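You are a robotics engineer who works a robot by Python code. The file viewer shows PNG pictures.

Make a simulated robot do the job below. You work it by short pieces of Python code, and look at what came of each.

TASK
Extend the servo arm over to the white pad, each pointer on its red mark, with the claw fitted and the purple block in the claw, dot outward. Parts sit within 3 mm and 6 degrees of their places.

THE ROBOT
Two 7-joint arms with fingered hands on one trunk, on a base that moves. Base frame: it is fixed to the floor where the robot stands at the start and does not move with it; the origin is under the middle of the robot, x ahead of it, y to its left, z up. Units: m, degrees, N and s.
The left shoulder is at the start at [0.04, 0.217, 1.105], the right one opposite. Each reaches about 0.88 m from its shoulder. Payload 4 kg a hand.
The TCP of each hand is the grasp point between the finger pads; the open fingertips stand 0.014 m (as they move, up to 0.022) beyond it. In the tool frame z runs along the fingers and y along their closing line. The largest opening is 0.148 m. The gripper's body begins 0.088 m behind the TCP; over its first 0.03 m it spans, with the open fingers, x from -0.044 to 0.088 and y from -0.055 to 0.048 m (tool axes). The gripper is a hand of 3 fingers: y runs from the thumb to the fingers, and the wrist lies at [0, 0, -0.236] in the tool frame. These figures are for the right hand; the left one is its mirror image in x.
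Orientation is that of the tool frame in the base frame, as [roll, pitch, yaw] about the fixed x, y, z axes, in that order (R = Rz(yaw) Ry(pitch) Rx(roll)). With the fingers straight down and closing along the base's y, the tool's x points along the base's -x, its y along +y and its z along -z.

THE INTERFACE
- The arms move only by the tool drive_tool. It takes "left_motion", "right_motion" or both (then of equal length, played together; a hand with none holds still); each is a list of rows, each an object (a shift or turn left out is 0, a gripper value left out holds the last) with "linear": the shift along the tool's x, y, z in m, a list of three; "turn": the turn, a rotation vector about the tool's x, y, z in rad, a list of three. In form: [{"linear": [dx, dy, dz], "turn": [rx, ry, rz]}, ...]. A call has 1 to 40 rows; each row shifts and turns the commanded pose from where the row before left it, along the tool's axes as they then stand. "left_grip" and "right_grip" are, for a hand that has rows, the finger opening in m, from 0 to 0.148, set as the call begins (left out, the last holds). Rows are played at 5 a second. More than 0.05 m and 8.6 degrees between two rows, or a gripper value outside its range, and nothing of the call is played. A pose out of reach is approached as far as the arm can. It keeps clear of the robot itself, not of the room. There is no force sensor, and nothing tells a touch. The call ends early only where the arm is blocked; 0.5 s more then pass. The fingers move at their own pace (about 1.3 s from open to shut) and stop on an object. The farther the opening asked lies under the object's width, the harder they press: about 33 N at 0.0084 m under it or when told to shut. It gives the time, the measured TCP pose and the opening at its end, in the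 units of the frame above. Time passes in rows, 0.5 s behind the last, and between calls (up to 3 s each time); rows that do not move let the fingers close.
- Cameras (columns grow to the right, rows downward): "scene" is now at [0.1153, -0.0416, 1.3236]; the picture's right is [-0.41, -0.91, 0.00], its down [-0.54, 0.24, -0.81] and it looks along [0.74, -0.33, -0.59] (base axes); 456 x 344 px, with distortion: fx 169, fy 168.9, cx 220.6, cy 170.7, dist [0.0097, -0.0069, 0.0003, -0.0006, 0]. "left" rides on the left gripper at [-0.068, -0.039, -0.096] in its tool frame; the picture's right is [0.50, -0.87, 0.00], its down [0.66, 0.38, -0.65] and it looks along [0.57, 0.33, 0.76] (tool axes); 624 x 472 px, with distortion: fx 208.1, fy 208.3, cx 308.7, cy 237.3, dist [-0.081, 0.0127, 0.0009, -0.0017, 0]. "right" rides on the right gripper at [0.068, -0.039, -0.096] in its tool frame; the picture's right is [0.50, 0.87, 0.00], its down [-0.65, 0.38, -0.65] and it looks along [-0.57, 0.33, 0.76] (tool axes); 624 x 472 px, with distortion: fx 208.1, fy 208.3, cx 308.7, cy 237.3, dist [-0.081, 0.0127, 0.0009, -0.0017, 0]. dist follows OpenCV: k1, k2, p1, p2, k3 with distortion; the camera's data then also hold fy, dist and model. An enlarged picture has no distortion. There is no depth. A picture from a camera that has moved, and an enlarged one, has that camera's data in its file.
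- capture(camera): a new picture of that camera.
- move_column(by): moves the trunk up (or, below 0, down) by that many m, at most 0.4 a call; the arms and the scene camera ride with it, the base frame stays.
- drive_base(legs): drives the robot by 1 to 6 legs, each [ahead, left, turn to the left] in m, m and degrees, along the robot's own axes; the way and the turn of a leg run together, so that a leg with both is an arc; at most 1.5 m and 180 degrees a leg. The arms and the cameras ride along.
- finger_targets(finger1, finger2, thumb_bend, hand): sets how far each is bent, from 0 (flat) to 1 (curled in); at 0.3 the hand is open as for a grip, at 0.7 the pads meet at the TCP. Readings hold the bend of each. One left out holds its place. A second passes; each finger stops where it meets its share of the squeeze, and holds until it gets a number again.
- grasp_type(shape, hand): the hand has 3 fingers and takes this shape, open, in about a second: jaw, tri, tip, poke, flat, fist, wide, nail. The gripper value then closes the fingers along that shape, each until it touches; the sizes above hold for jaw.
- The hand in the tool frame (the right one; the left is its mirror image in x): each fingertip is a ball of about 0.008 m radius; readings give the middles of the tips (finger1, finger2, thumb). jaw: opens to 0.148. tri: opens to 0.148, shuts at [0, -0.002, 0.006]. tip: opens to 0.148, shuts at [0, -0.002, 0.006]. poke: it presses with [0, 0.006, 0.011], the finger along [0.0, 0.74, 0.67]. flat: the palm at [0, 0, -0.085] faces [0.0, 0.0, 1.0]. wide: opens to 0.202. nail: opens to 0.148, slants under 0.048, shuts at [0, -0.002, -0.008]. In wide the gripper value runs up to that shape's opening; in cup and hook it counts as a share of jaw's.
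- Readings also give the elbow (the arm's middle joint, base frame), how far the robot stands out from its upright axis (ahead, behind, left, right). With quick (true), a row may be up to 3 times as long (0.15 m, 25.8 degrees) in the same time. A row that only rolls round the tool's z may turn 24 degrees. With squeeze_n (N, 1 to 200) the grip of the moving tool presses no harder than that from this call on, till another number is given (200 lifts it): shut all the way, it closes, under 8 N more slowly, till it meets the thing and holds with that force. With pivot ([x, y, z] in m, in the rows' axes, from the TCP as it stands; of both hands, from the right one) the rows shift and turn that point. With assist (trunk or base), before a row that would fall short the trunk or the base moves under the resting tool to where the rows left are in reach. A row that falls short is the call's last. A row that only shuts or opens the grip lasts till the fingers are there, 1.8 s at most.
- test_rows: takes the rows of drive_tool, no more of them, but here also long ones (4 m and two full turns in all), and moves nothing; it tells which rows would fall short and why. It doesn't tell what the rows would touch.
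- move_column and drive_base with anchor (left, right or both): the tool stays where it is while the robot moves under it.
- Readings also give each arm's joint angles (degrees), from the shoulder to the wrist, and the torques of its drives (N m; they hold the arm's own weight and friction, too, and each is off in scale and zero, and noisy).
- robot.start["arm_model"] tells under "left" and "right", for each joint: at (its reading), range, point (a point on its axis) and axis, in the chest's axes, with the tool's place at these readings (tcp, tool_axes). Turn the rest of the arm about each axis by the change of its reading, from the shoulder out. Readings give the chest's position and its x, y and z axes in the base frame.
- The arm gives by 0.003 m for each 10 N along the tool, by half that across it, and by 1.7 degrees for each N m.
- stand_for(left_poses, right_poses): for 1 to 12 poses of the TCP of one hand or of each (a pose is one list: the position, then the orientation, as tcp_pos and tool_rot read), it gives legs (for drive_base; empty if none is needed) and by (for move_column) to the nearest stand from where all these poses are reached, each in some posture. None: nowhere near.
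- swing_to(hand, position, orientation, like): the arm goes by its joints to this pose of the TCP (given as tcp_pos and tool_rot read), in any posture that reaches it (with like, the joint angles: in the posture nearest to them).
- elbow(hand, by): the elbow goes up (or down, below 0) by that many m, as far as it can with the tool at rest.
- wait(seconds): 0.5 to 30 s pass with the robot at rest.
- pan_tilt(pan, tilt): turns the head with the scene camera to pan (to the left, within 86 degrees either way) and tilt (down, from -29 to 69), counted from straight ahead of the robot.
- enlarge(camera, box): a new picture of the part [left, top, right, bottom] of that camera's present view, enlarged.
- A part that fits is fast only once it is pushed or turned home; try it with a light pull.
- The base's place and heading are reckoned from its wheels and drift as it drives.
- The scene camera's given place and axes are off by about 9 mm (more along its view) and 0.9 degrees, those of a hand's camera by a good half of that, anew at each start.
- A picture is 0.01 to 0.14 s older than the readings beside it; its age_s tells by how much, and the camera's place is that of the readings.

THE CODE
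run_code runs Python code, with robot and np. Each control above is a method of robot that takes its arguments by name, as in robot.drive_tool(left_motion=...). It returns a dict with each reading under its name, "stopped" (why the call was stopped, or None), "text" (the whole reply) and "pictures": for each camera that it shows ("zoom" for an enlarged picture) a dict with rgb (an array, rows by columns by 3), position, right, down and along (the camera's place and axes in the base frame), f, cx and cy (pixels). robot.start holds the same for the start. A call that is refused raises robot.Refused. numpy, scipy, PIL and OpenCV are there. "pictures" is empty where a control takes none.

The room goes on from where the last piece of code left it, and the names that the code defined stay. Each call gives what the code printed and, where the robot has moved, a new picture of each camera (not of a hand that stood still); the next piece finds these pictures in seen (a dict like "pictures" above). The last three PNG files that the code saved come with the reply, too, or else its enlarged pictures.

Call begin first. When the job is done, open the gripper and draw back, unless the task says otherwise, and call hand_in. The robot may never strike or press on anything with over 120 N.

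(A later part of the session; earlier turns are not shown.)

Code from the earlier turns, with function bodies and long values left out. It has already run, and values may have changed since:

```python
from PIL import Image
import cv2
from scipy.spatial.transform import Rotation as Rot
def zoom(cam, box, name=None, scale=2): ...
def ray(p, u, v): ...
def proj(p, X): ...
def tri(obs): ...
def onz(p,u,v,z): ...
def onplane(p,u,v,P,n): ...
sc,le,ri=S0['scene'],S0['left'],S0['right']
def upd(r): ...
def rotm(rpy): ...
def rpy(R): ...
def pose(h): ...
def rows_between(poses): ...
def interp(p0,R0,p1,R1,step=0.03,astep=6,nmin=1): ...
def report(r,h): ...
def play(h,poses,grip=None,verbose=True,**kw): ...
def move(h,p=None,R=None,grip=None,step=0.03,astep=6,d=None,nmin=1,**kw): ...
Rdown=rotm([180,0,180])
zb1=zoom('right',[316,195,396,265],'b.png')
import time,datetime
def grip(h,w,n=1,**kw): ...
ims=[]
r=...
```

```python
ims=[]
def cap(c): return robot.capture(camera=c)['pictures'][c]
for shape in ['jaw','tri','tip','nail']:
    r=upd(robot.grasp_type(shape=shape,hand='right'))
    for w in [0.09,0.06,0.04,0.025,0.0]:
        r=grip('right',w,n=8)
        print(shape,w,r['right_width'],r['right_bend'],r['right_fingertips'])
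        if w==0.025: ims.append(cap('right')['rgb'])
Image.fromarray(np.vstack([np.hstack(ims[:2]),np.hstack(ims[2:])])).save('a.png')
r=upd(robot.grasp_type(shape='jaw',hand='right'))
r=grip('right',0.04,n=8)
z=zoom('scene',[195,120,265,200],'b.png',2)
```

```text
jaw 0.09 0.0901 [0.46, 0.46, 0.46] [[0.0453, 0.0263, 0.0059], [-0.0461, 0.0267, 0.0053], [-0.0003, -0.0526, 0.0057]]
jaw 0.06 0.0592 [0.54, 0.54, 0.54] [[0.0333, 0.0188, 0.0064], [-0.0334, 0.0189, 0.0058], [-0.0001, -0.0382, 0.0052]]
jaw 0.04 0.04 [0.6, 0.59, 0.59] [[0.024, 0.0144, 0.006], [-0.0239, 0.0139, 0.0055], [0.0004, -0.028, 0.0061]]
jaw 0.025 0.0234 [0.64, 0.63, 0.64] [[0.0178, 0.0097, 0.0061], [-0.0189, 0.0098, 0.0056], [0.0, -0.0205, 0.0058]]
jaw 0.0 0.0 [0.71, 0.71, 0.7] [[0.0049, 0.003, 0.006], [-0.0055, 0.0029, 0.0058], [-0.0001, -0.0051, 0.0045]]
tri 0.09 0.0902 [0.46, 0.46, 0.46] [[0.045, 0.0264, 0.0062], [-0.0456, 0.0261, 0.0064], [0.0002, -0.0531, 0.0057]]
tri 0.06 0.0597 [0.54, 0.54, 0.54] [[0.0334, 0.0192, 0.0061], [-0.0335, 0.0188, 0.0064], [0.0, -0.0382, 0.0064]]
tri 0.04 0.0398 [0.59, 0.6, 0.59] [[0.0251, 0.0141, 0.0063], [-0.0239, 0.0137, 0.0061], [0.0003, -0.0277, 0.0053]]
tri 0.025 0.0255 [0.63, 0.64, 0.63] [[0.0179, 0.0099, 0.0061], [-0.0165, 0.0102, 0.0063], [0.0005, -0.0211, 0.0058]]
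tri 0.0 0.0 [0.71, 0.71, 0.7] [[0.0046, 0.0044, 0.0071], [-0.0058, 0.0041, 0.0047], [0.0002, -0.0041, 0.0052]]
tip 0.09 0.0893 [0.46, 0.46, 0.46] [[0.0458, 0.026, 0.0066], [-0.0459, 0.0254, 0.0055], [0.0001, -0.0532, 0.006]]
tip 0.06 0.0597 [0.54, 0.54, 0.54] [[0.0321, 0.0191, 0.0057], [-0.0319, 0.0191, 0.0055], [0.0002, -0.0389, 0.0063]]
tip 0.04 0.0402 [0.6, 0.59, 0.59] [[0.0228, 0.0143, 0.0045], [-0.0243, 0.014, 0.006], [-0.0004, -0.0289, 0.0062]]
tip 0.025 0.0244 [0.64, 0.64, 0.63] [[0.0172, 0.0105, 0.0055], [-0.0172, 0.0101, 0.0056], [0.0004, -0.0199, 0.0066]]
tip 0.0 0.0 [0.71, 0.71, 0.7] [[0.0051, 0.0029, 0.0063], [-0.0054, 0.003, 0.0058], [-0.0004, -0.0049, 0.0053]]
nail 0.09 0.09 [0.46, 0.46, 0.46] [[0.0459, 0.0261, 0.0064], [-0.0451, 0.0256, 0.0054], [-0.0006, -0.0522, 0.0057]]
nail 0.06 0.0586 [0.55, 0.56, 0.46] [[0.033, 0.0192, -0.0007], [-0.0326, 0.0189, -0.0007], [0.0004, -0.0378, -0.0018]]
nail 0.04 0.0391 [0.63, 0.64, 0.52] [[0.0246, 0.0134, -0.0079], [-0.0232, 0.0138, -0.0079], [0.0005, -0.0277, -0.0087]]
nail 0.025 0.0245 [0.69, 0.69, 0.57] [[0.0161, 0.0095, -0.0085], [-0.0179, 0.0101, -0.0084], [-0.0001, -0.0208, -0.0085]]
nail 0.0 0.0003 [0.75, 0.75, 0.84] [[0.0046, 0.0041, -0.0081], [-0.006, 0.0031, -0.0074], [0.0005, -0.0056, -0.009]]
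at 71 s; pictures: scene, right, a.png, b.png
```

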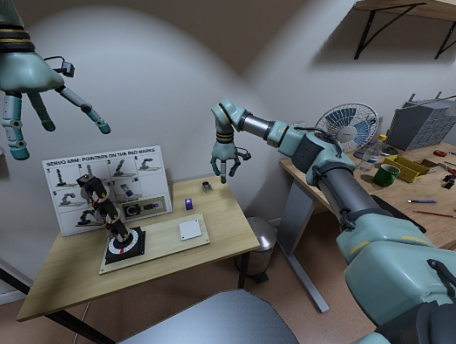

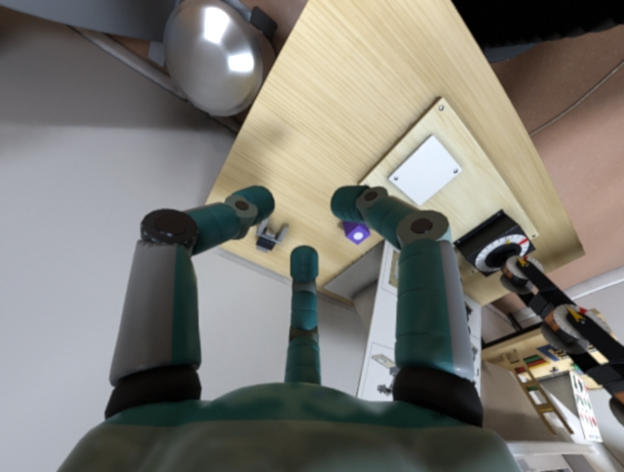

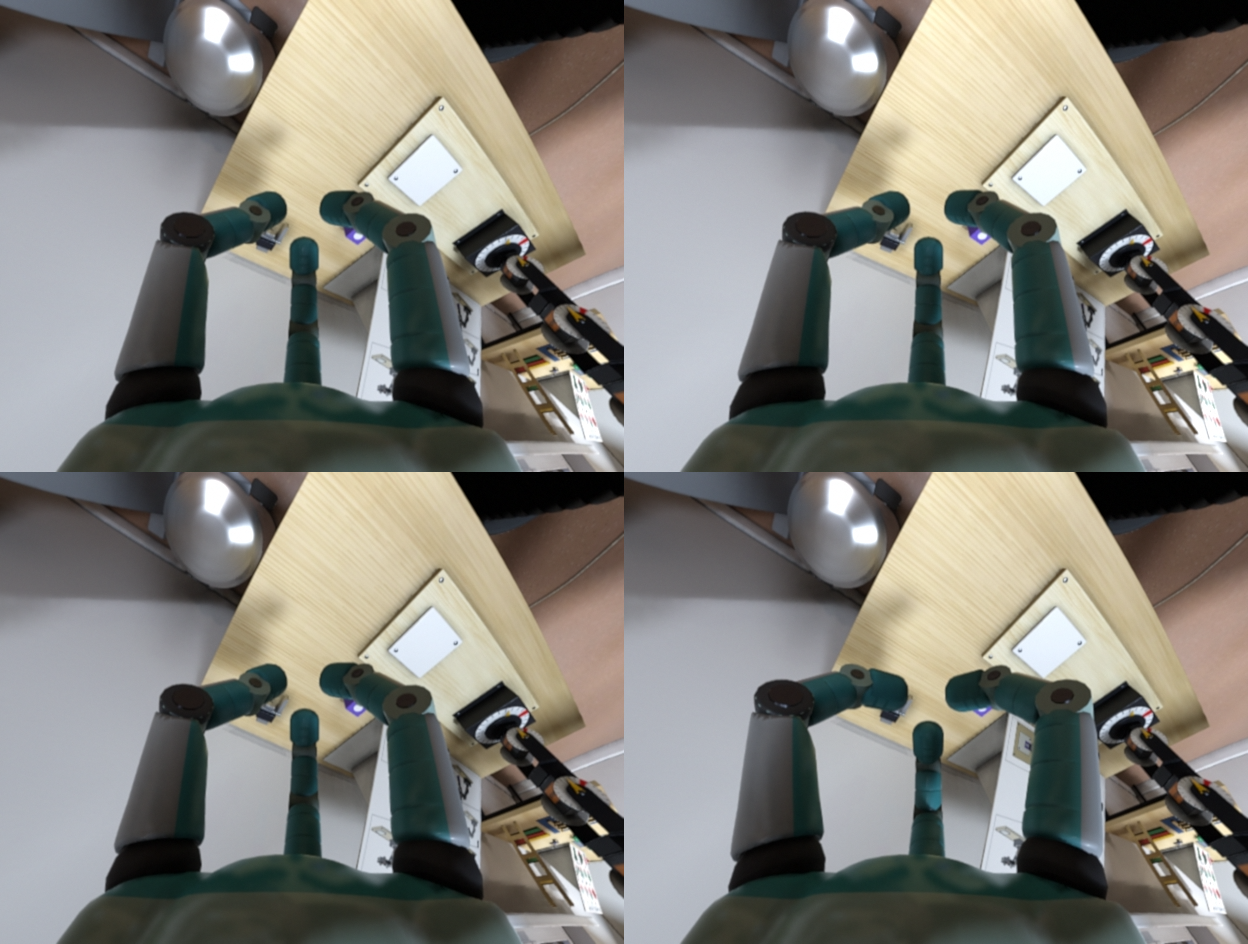

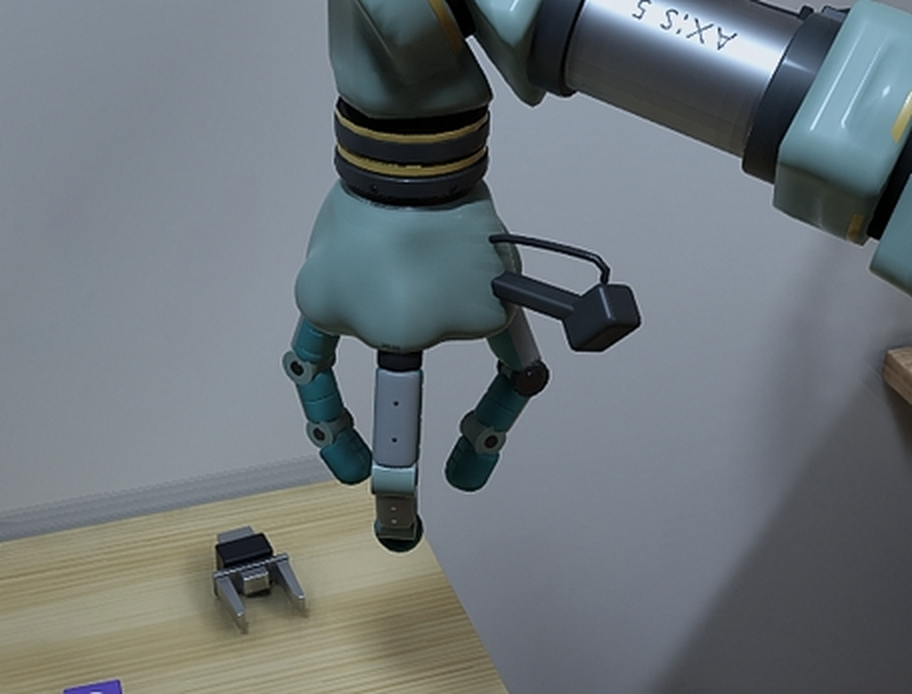

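```python
r=grip('right',0.148,n=6)
r=grip('right',0.0,n=8)
p=cap('right')
z=zoom('right',[350,85,480,215],'a.png',2)
z=zoom('right',[440,195,550,285],'b.png',2)
print({k:v for k,v in z.items() if k!='rgb'}, z['rgb'].shape)
print({k:v for k,v in p.items() if k!='rgb'}); print(pose('right'))
```

```text
{'position': array([ 0.5309, -0.2998,  1.0177]), 'right': array([-0.4996,  0.8662,  0.0021]), 'down': array([0.6572, 0.3775, 0.6524]), 'along': array([ 0.5644,  0.3273, -0.7579]), 'f': 962.6, 'cx': -629.8, 'cy': 223.2, 'age_s': 0.031} (471, 624, 3)
{'position': array([ 0.5309, -0.2998,  1.0177]), 'right': array([-0.4996,  0.8662,  0.0021]), 'down': array([0.6572, 0.3775, 0.6524]), 'along': array([ 0.5644,  0.3273, -0.7579]), 'f': 208.1, 'cx': 308.7, 'cy': 237.3, 'fy': 208.3, 'dist': array([-0.081 ,  0.0127,  0.0009, -0.0017,  0.    ]), 'model': 'radial', 'age_s': 0.031}
(array([ 0.5976, -0.2595,  0.9211]), array([[-1.    , -0.    , -0.0017],
       [-0.    ,  1.    ,  0.    ],
       [ 0.0017,  0.    , -1.    ]]))
at 80 s; pictures: scene, right, a.png, b.png
```

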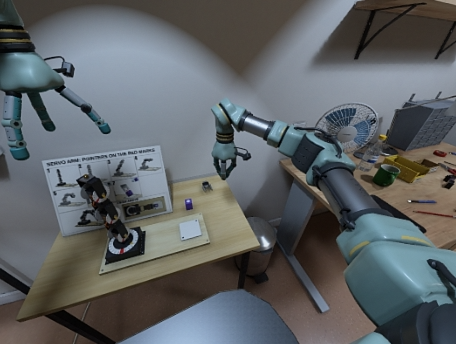

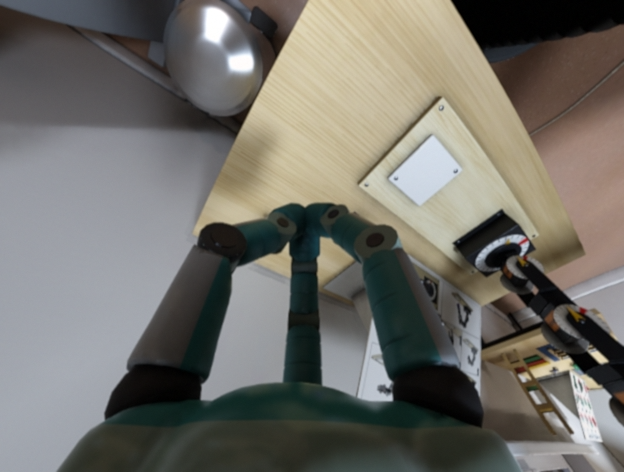

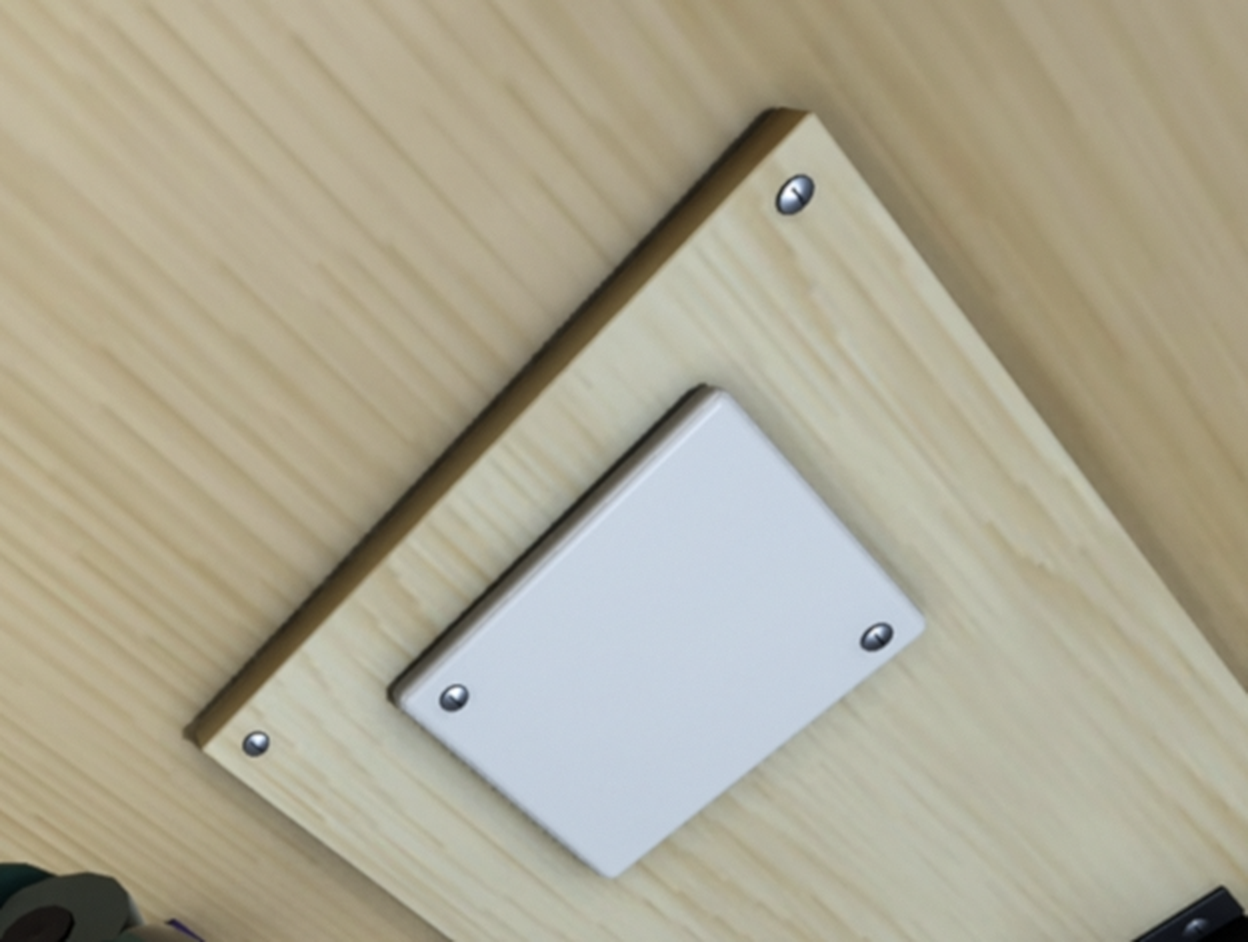

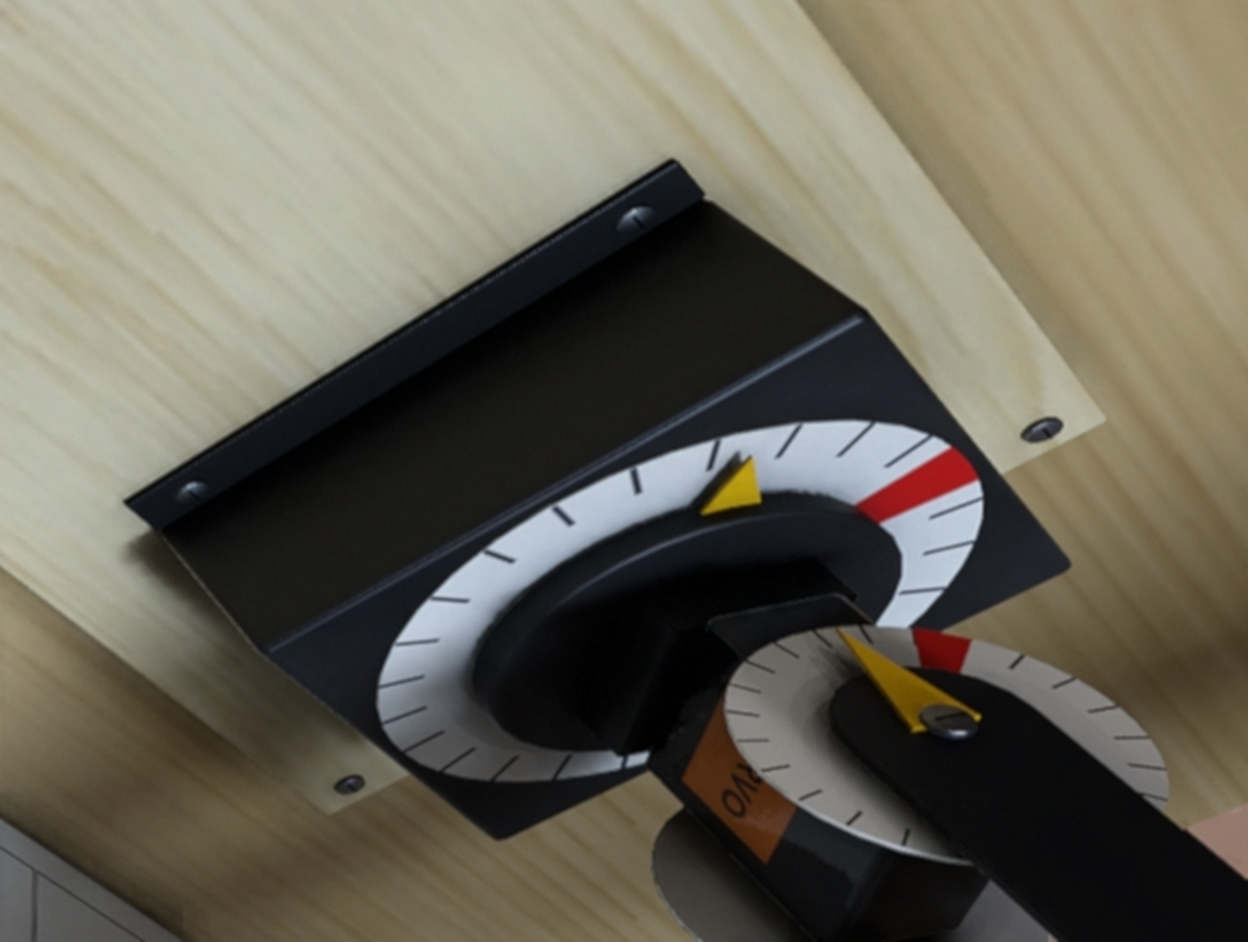

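```python
import pickle
zb=z
za=zoom('right',[350,85,480,215])
def P2(z,u,v,s=2): return (z,(u+0.5)/s-0.5,(v+0.5)/s-0.5)
FE={'bNR':onz(*P2(za,794,194),0.742),'bFR':onz(*P2(za,256,743),0.742),'pFR':onz(*P2(za,453,697),0.748),'pNL':onz(*P2(za,876,636),0.748),
    'bNL':onz(*P2(zb,1042,430),0.742),'bFL':onz(*P2(zb,347,784),0.742),'dot':onz(*P2(zb1,647,552),0.768)}
for k,v in FE.items(): print(k,v)
def collect(cam,feats,half=(39,29)):
    p=cap(cam); H,W=p['rgb'].shape[:2]; out={'full':p,'z':{}}
    if cam!='scene': out['pose']=pose(cam)
    for k,X in feats.items():
        d=np.array(X)-p['position']
        if d@p['along']/np.linalg.norm(d)<0.45: continue
        u,v=proj(p,X)[0]
        if not(12<u<W-12 and 12<v<H-12): continue
        u0=np.clip(u-half[0],0,W-2*half[0]); v0=np.clip(v-half[1],0,H-2*half[1])
        out['z'][k]=zoom(cam,[u0,v0,u0+2*half[0],v0+2*half[1]])
    return out
r=grip('right',0.148,n=6)
CR=[collect('right',FE)]
def Rz(a): return Rot.from_euler('z',a,degrees=True).as_matrix()
def Rx(a): return Rot.from_euler('x',a,degrees=True).as_matrix()
def Ry(a): return Rot.from_euler('y',a,degrees=True).as_matrix()
views=[([0.55,-0.15,0.86],Rdown),([0.52,-0.14,0.86],Rz(50)@Rdown),([0.56,-0.16,0.87],Rz(100)@Rdown),([0.48,-0.14,0.86],Rz(-45)@Rdown),([0.50,-0.10,0.86],Rz(-30)@Ry(-35)@Rdown),([0.50,-0.12,0.86],Rx(35)@Rz(50)@Rdown)]
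for pp,RR in views:
    t=robot.test_rows(right_motion=rows_between([pose('right'),(np.array(pp),RR)]))
    print(t['text'][:300])
```

```text
bNR [ 0.4811 -0.1452  0.742 ]
bFR [ 0.6069 -0.1583  0.742 ]
pFR [ 0.5761 -0.132   0.748 ]
pNL [ 0.5229 -0.0661  0.748 ]
bNL [0.5169 0.1926 0.742 ]
bFL [0.6437 0.1795 0.742 ]
dot [ 0.6753 -0.1252  0.768 ]
every row is in reach
right fingertips at the last pose, as now bent (base frame): [[0.481, -0.108, 0.854], [0.623, -0.108, 0.854], [0.552, -0.232, 0.854]]
every row is in reach
right fingertips at the last pose, as now bent (base frame): [[0.445, -0.167, 0.854], [0.536, -0.059, 0.854], [0.585, -0.193, 0.854]]
every row is in reach
right fingertips at the last pose, as now bent (base frame): [[0.534, -0.236, 0.864], [0.509, -0.097, 0.864], [0.643, -0.145, 0.864]]
every row is in reach
right fingertips at the last pose, as now bent (base frame): [[0.46, -0.06, 0.854], [0.561, -0.161, 0.854], [0.423, -0.198, 0.853]]
right hand would fall short: row 1 (row 1: joint 5, 7 at its end (1 is at the shoulder); short by 0.007 m and 2.0 degrees; another posture of the arm reaches the last pose; with assist the robot looks for a place from which the rows are in reach)
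right fingertips at the last pose, as now bent (base 
every row is in reach
right fingertips at the last pose, as now bent (base frame): [[0.425, -0.139, 0.838], [0.516, -0.05, 0.901], [0.565, -0.16, 0.824]]
at 82 s; pictures: scene, right, 068_zoom.png, 069_zoom.png, 070_zoom.png
```

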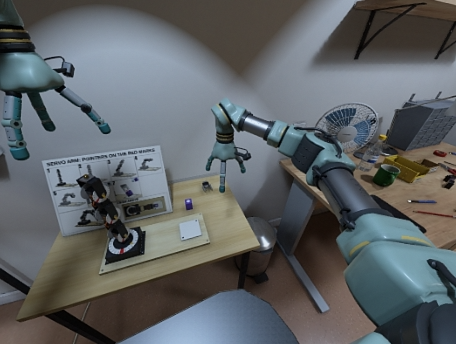

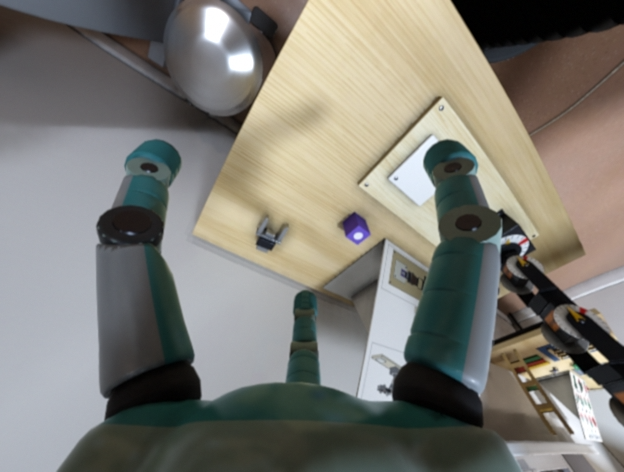

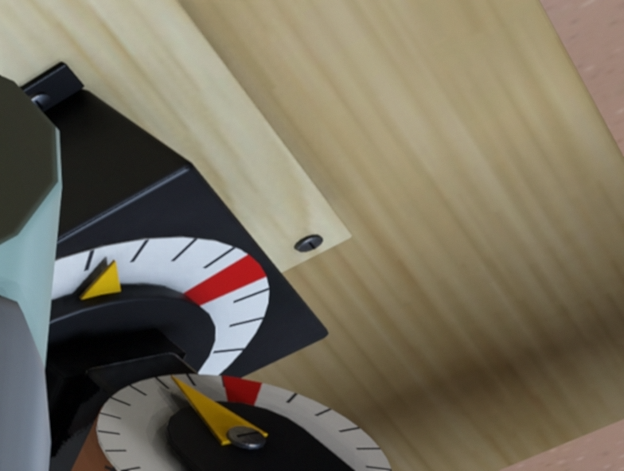

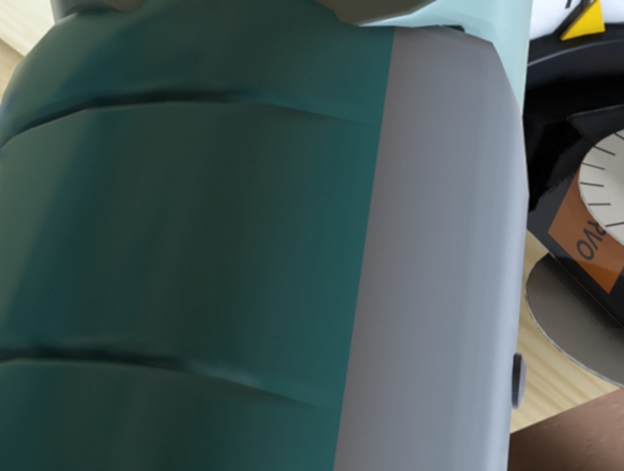

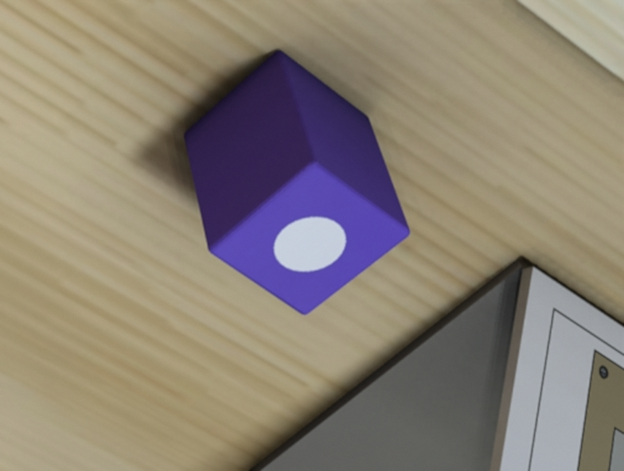

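```python
r=grip('right',0.0,n=6)
views=[([0.55,-0.17,0.88],Rdown),([0.52,-0.14,0.86],Rz(50)@Rdown),([0.58,-0.17,0.87],Rz(100)@Rdown),([0.52,-0.10,0.87],Rx(30)@Rz(50)@Rdown),([0.54,-0.10,0.86],Rx(25)@Ry(-20)@Rdown),([0.50,-0.14,0.86],Rz(-45)@Rdown),([0.58,-0.20,0.86],Ry(-25)@Rz(-20)@Rdown)]
ims=[]
for pp,RR in views:
    r=move('right',pp,RR)
    upd(robot.wait(seconds=0.5))
    CR.append(collect('right',FE)); ims.append(CR[-1]['full']['rgb'])
ims.append(ims[0]*0)
Image.fromarray(np.vstack([np.hstack(ims[:4]),np.hstack(ims[4:])])).resize((1872,708)).save('a.png')
```

```text
right t 90.1 stopped None pos [0.5509, -0.1675, 0.8779] rot [180.0, -0.1, -180.0] w 0.0
right t 92.8 stopped None pos [0.5201, -0.1422, 0.862] rot [-179.8, 0.1, -129.8] w 0.0
right t 95.7 stopped None pos [0.5811, -0.1696, 0.8684] rot [179.8, 0.1, -80.1] w 0.0
right t 98.7 stopped None pos [0.5192, -0.1002, 0.8714] rot [159.5, 22.9, -134.1] w 0.0
right t 101.5 stopped None pos [0.5397, -0.1007, 0.8613] rot [153.8, 18.3, 171.2] w 0.0
right t 104.3 stopped None pos [0.5006, -0.137, 0.8601] rot [-180.0, 0.0, 135.2] w 0.0
right t 106.4 stopped None pos [0.5806, -0.2027, 0.8579] rot [170.8, 23.3, 157.9] w 0.0
at 107 s; pictures: scene, right, a.png
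```

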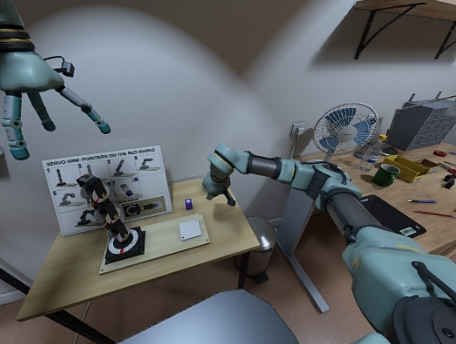

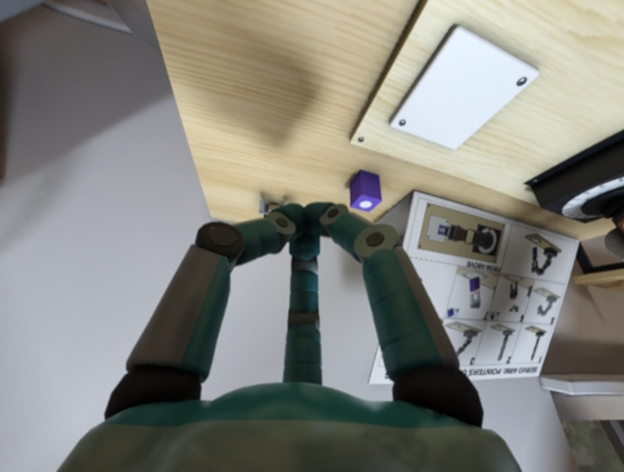

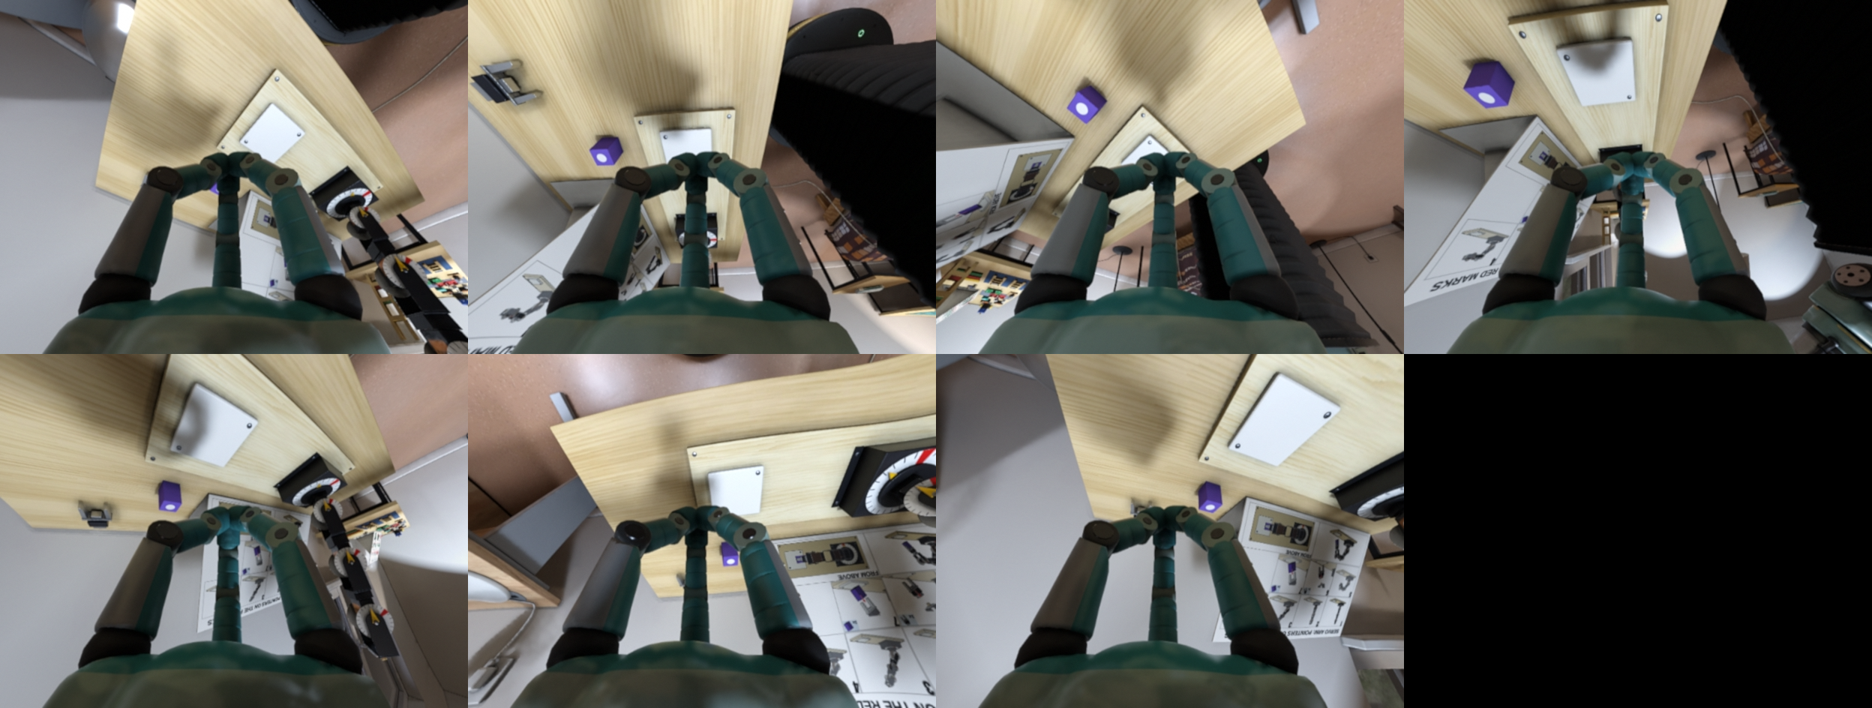

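```python
z=zoom('right',[440,230,590,380]); Image.fromarray(z['rgb'][::-1,::-1]).resize((1248,942),Image.LANCZOS).save('b.png')
z=zoom('right',[490,255,570,330]); Image.fromarray(z['rgb'][::-1,::-1]).resize((1248,942),Image.LANCZOS).save('c.png')
def rectify(p,C,ex,ey,half,res):
    hx,hy=(half,half) if np.isscalar(half) else half
    nx=int(2*hx/res)+1; ny=int(2*hy/res)+1
    a=(np.arange(nx)-(nx-1)/2)*res; b=(np.arange(ny)-(ny-1)/2)*res
    A,B=np.meshgrid(a,b)
    X=np.array(C)+A[...,None]*np.array(ex)+B[...,None]*np.array(ey)
    uv=proj(p,X.reshape(-1,3)).reshape(ny,nx,2).astype(np.float32)
    return cv2.remap(p['rgb'],uv[...,0],uv[...,1],cv2.INTER_CUBIC),X
def findcirc(p,C,radii,half=0.016,res=0.0001,sign=1,ex=(1,0,0),ey=(0,1,0)):
    im,X=rectify(p,C,ex,ey,half,res)
    g=cv2.GaussianBlur(im.astype(np.float32).mean(2),(0,0),1.5)
    gx=cv2.Sobel(g,cv2.CV_32F,1,0);gy=cv2.Sobel(g,cv2.CV_32F,0,1)
    m=np.hypot(gx,gy)+1e-6; s=np.minimum(m,40)/m; gx*=s; gy*=s
    best=(-1e9,)
    for R in radii:
        rp=R/res;k=int(rp+5);yy,xx=np.mgrid[-k:k+1,-k:k+1];rr=np.hypot(xx,yy)+1e-6
        w=np.exp(-(rr-rp)**2/2/1.5**2);w/=w.sum()
        sc_=sign*(cv2.filter2D(gx,-1,(w*xx/rr).astype(np.float32))+cv2.filter2D(gy,-1,(w*yy/rr).astype(np.float32)))
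        i,j=np.unravel_index(np.argmax(sc_),sc_.shape)
        if sc_[i,j]>best[0]: best=(sc_[i,j],i,j,R)
    s,i,j,R=best
    vis=im.copy();cv2.circle(vis,(int(j),int(i)),int(R/res),(255,0,0),1)
    return s,X[i,j],R,vis
def detect(C,FE):
    obs=[];tiles=[]
    for vi,c in enumerate(C):
        row=[]
        for k in FE:
            if k in c['z']:
                zz=c['z'][k]
                s,X,R,vis=findcirc(zz,FE[k],np.arange(0.006,0.008,0.0002) if k=='dot' else np.arange(0.0026,0.0038,0.0002),sign=-1 if k=='dot' else 1)
                ok=s>28
                cv2.putText(vis,'%d %s %.0f'%(vi,k,s),(5,30),0,1,(0,255,0) if ok else (255,0,0),2)
                if ok: obs.append((vi,k,zz,proj(zz,X)[0]))
                row.append(cv2.resize(vis,(160,160),interpolation=cv2.INTER_AREA))
            else: row.append(np.zeros((160,160,3),np.uint8))
        tiles.append(np.hstack(row))
    return obs,np.vstack(tiles)
obsR,t=detect(CR,FE); Image.fromarray(t).save('a.png')
```

```text
at 107 s; pictures: b.png, c.png, a.png
```

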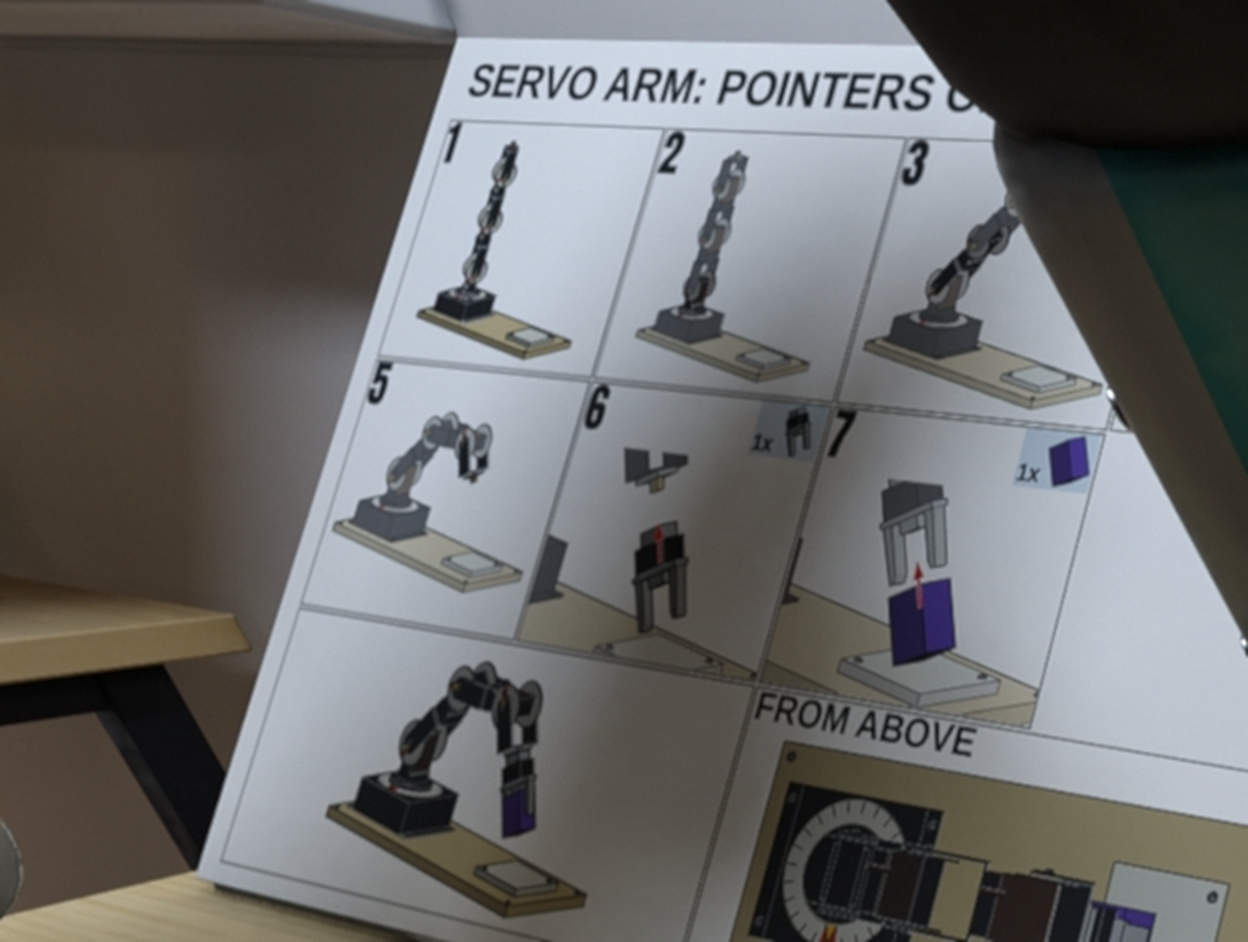

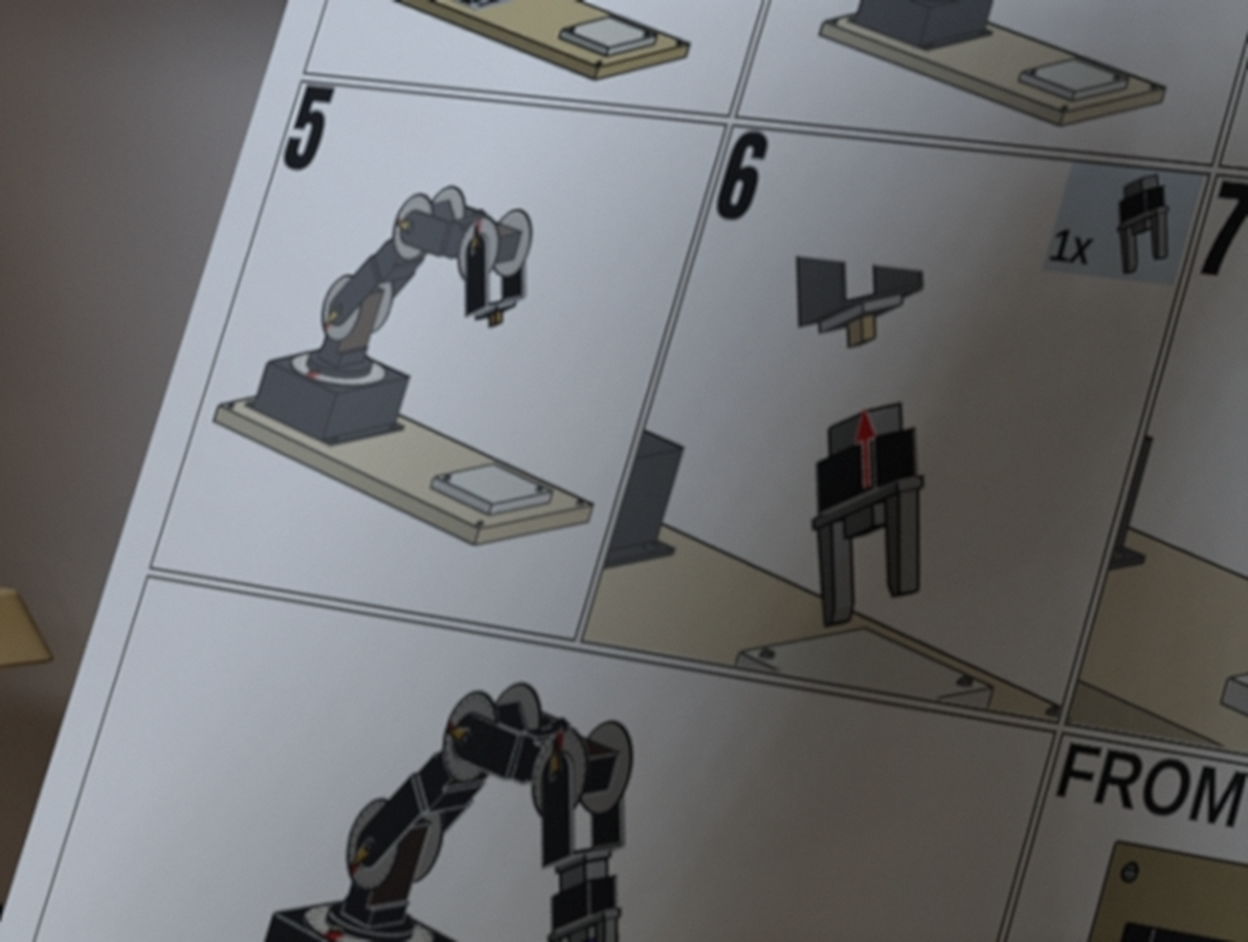

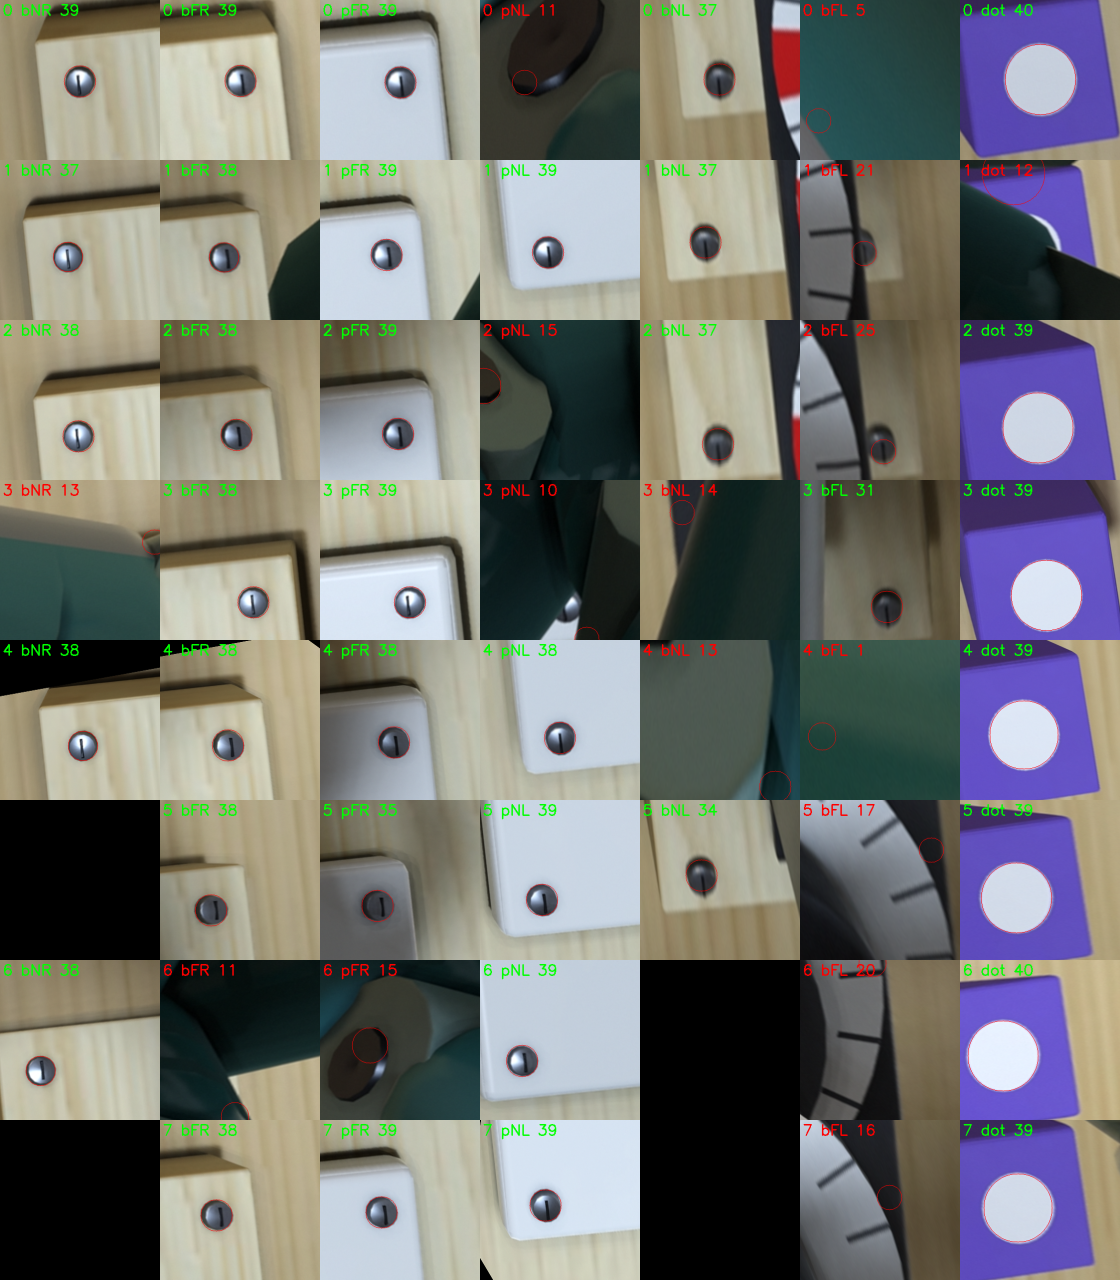

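```python
from scipy.optimize import least_squares
CAL={'right':np.zeros(6),'left':np.zeros(6),'scene':np.zeros(6)}
def fix(p,c):
    if isinstance(c,str): c=CAL[c]
    Rc=np.stack([p['right'],p['down'],p['along']],1); U,_,Vt=np.linalg.svd(Rc); Rc=U@Vt
    q=dict(p); q['position']=np.array(p['position'])+Rc@c[:3]
    R2=Rc@Rot.from_rotvec(c[3:6]).as_matrix(); q['right'],q['down'],q['along']=R2[:,0],R2[:,1],R2[:,2]
    return q
def angres(p,uv,X):
    o,d=ray(p,*uv); v=X-o; e=v-d*(v@d)
    return e
def calib(obs,FE,fixed=False):
    keys=sorted({o[1] for o in obs})
    def f(x):
        out=[]
        for vi,k,zz,uv in obs:
            X=FE[k] if fixed else x[6+3*keys.index(k):9+3*keys.index(k)]
            out.append(angres(fix(zz,x[:6]),uv,X)*1000)
        return np.concatenate(out)
    x0=np.zeros(6) if fixed else np.concatenate([np.zeros(6)]+[FE[k] for k in keys])
    s=least_squares(f,x0,loss='soft_l1',f_scale=0.5,x_scale=0.001)
    e=f(s.x).reshape(-1,3)
    for o,ee in zip(obs,e): print(o[0],o[1],np.round(ee,2),end='; ')
    print('\nrms',np.sqrt((e**2).sum(1).mean()))
    return s.x[:6],({} if fixed else {k:s.x[6+3*i:9+3*i] for i,k in enumerate(keys)})
c,F2=calib([o for o in obsR if o[1]!='bFL'],FE)
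print(c[:3],np.degrees(c[3:])); 
for k,v in F2.items(): print(k,v)
CAL['right']=c
z=zoom('right',[415,195,505,265]); Image.fromarray(z['rgb'][::-1,::-1]).resize((1248,942),Image.LANCZOS).save('b.png')
z=zoom('right',[500,220,580,285]); Image.fromarray(z['rgb'][::-1,::-1]).resize((1248,942),Image.LANCZOS).save('c.png')
```

```text
0 bNR [ 0.09 -0.17 -0.12]; 0 bFR [-0.13  0.52  0.24]; 0 pFR [-0.12  0.29  0.17]; 0 bNL [-0.05 -0.25 -0.44]; 0 dot [-0.41  0.38  0.03]; 1 bNR [0.09 0.12 0.03]; 1 bFR [0.63 0.26 0.38]; 1 pFR [0.59 0.31 0.34]; 1 pNL [ 0.51 -0.08  0.03]; 1 bNL [0.34 0.16 0.31]; 2 bNR [ 0.   -1.45 -0.54]; 2 bFR [ 0.24 -0.76 -0.13]; 2 pFR [ 0.27 -0.78 -0.26]; 2 bNL [-0.05 -0.09 -0.17]; 2 dot [ 0.4  -0.58  0.04]; 3 bFR [-0.03  0.08  0.03]; 3 pFR [ 0.01 -0.04 -0.02]; 3 dot [-0.06  0.12  0.05]; 4 bNR [-1.25  0.45  0.39]; 4 bFR [0.   0.69 0.26]; 4 pFR [-0.31  0.95  0.39]; 4 pNL [-0.52  0.61  0.52]; 4 dot [0.37 0.67 0.85]; 5 bFR [-0.42 -0.48 -0.44]; 5 pFR [-0.26 -0.35 -0.3 ]; 5 pNL [-0.46 -0.26 -0.39]; 5 bNL [-0.19  0.16  0.27]; 5 dot [-0.25 -0.48 -0.56]; 6 bNR [0.33 0.24 0.05]; 6 pNL [0.68 0.16 0.35]; 6 dot [0.04 0.48 0.05]; 7 bFR [-0.18 -0.47 -0.31]; 7 pFR [-0.05 -0.28 -0.18]; 7 pNL [-0.09 -0.34 -0.34]; 7 dot [ 0.02 -0.64 -0.39]; 
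rms 0.7036337244252734
[ 0.0012  0.0011 -0.0011] [0.1992 0.5171 0.2106]
bFR [ 0.6063 -0.1495  0.7345]
bNL [0.512  0.2129 0.7365]
bNR [ 0.4759 -0.1362  0.7338]
dot [ 0.6752 -0.1178  0.7639]
pFR [ 0.5742 -0.1234  0.7427]
pNL [ 0.5195 -0.056   0.7424]
at 107 s; pictures: b.png, c.png
```

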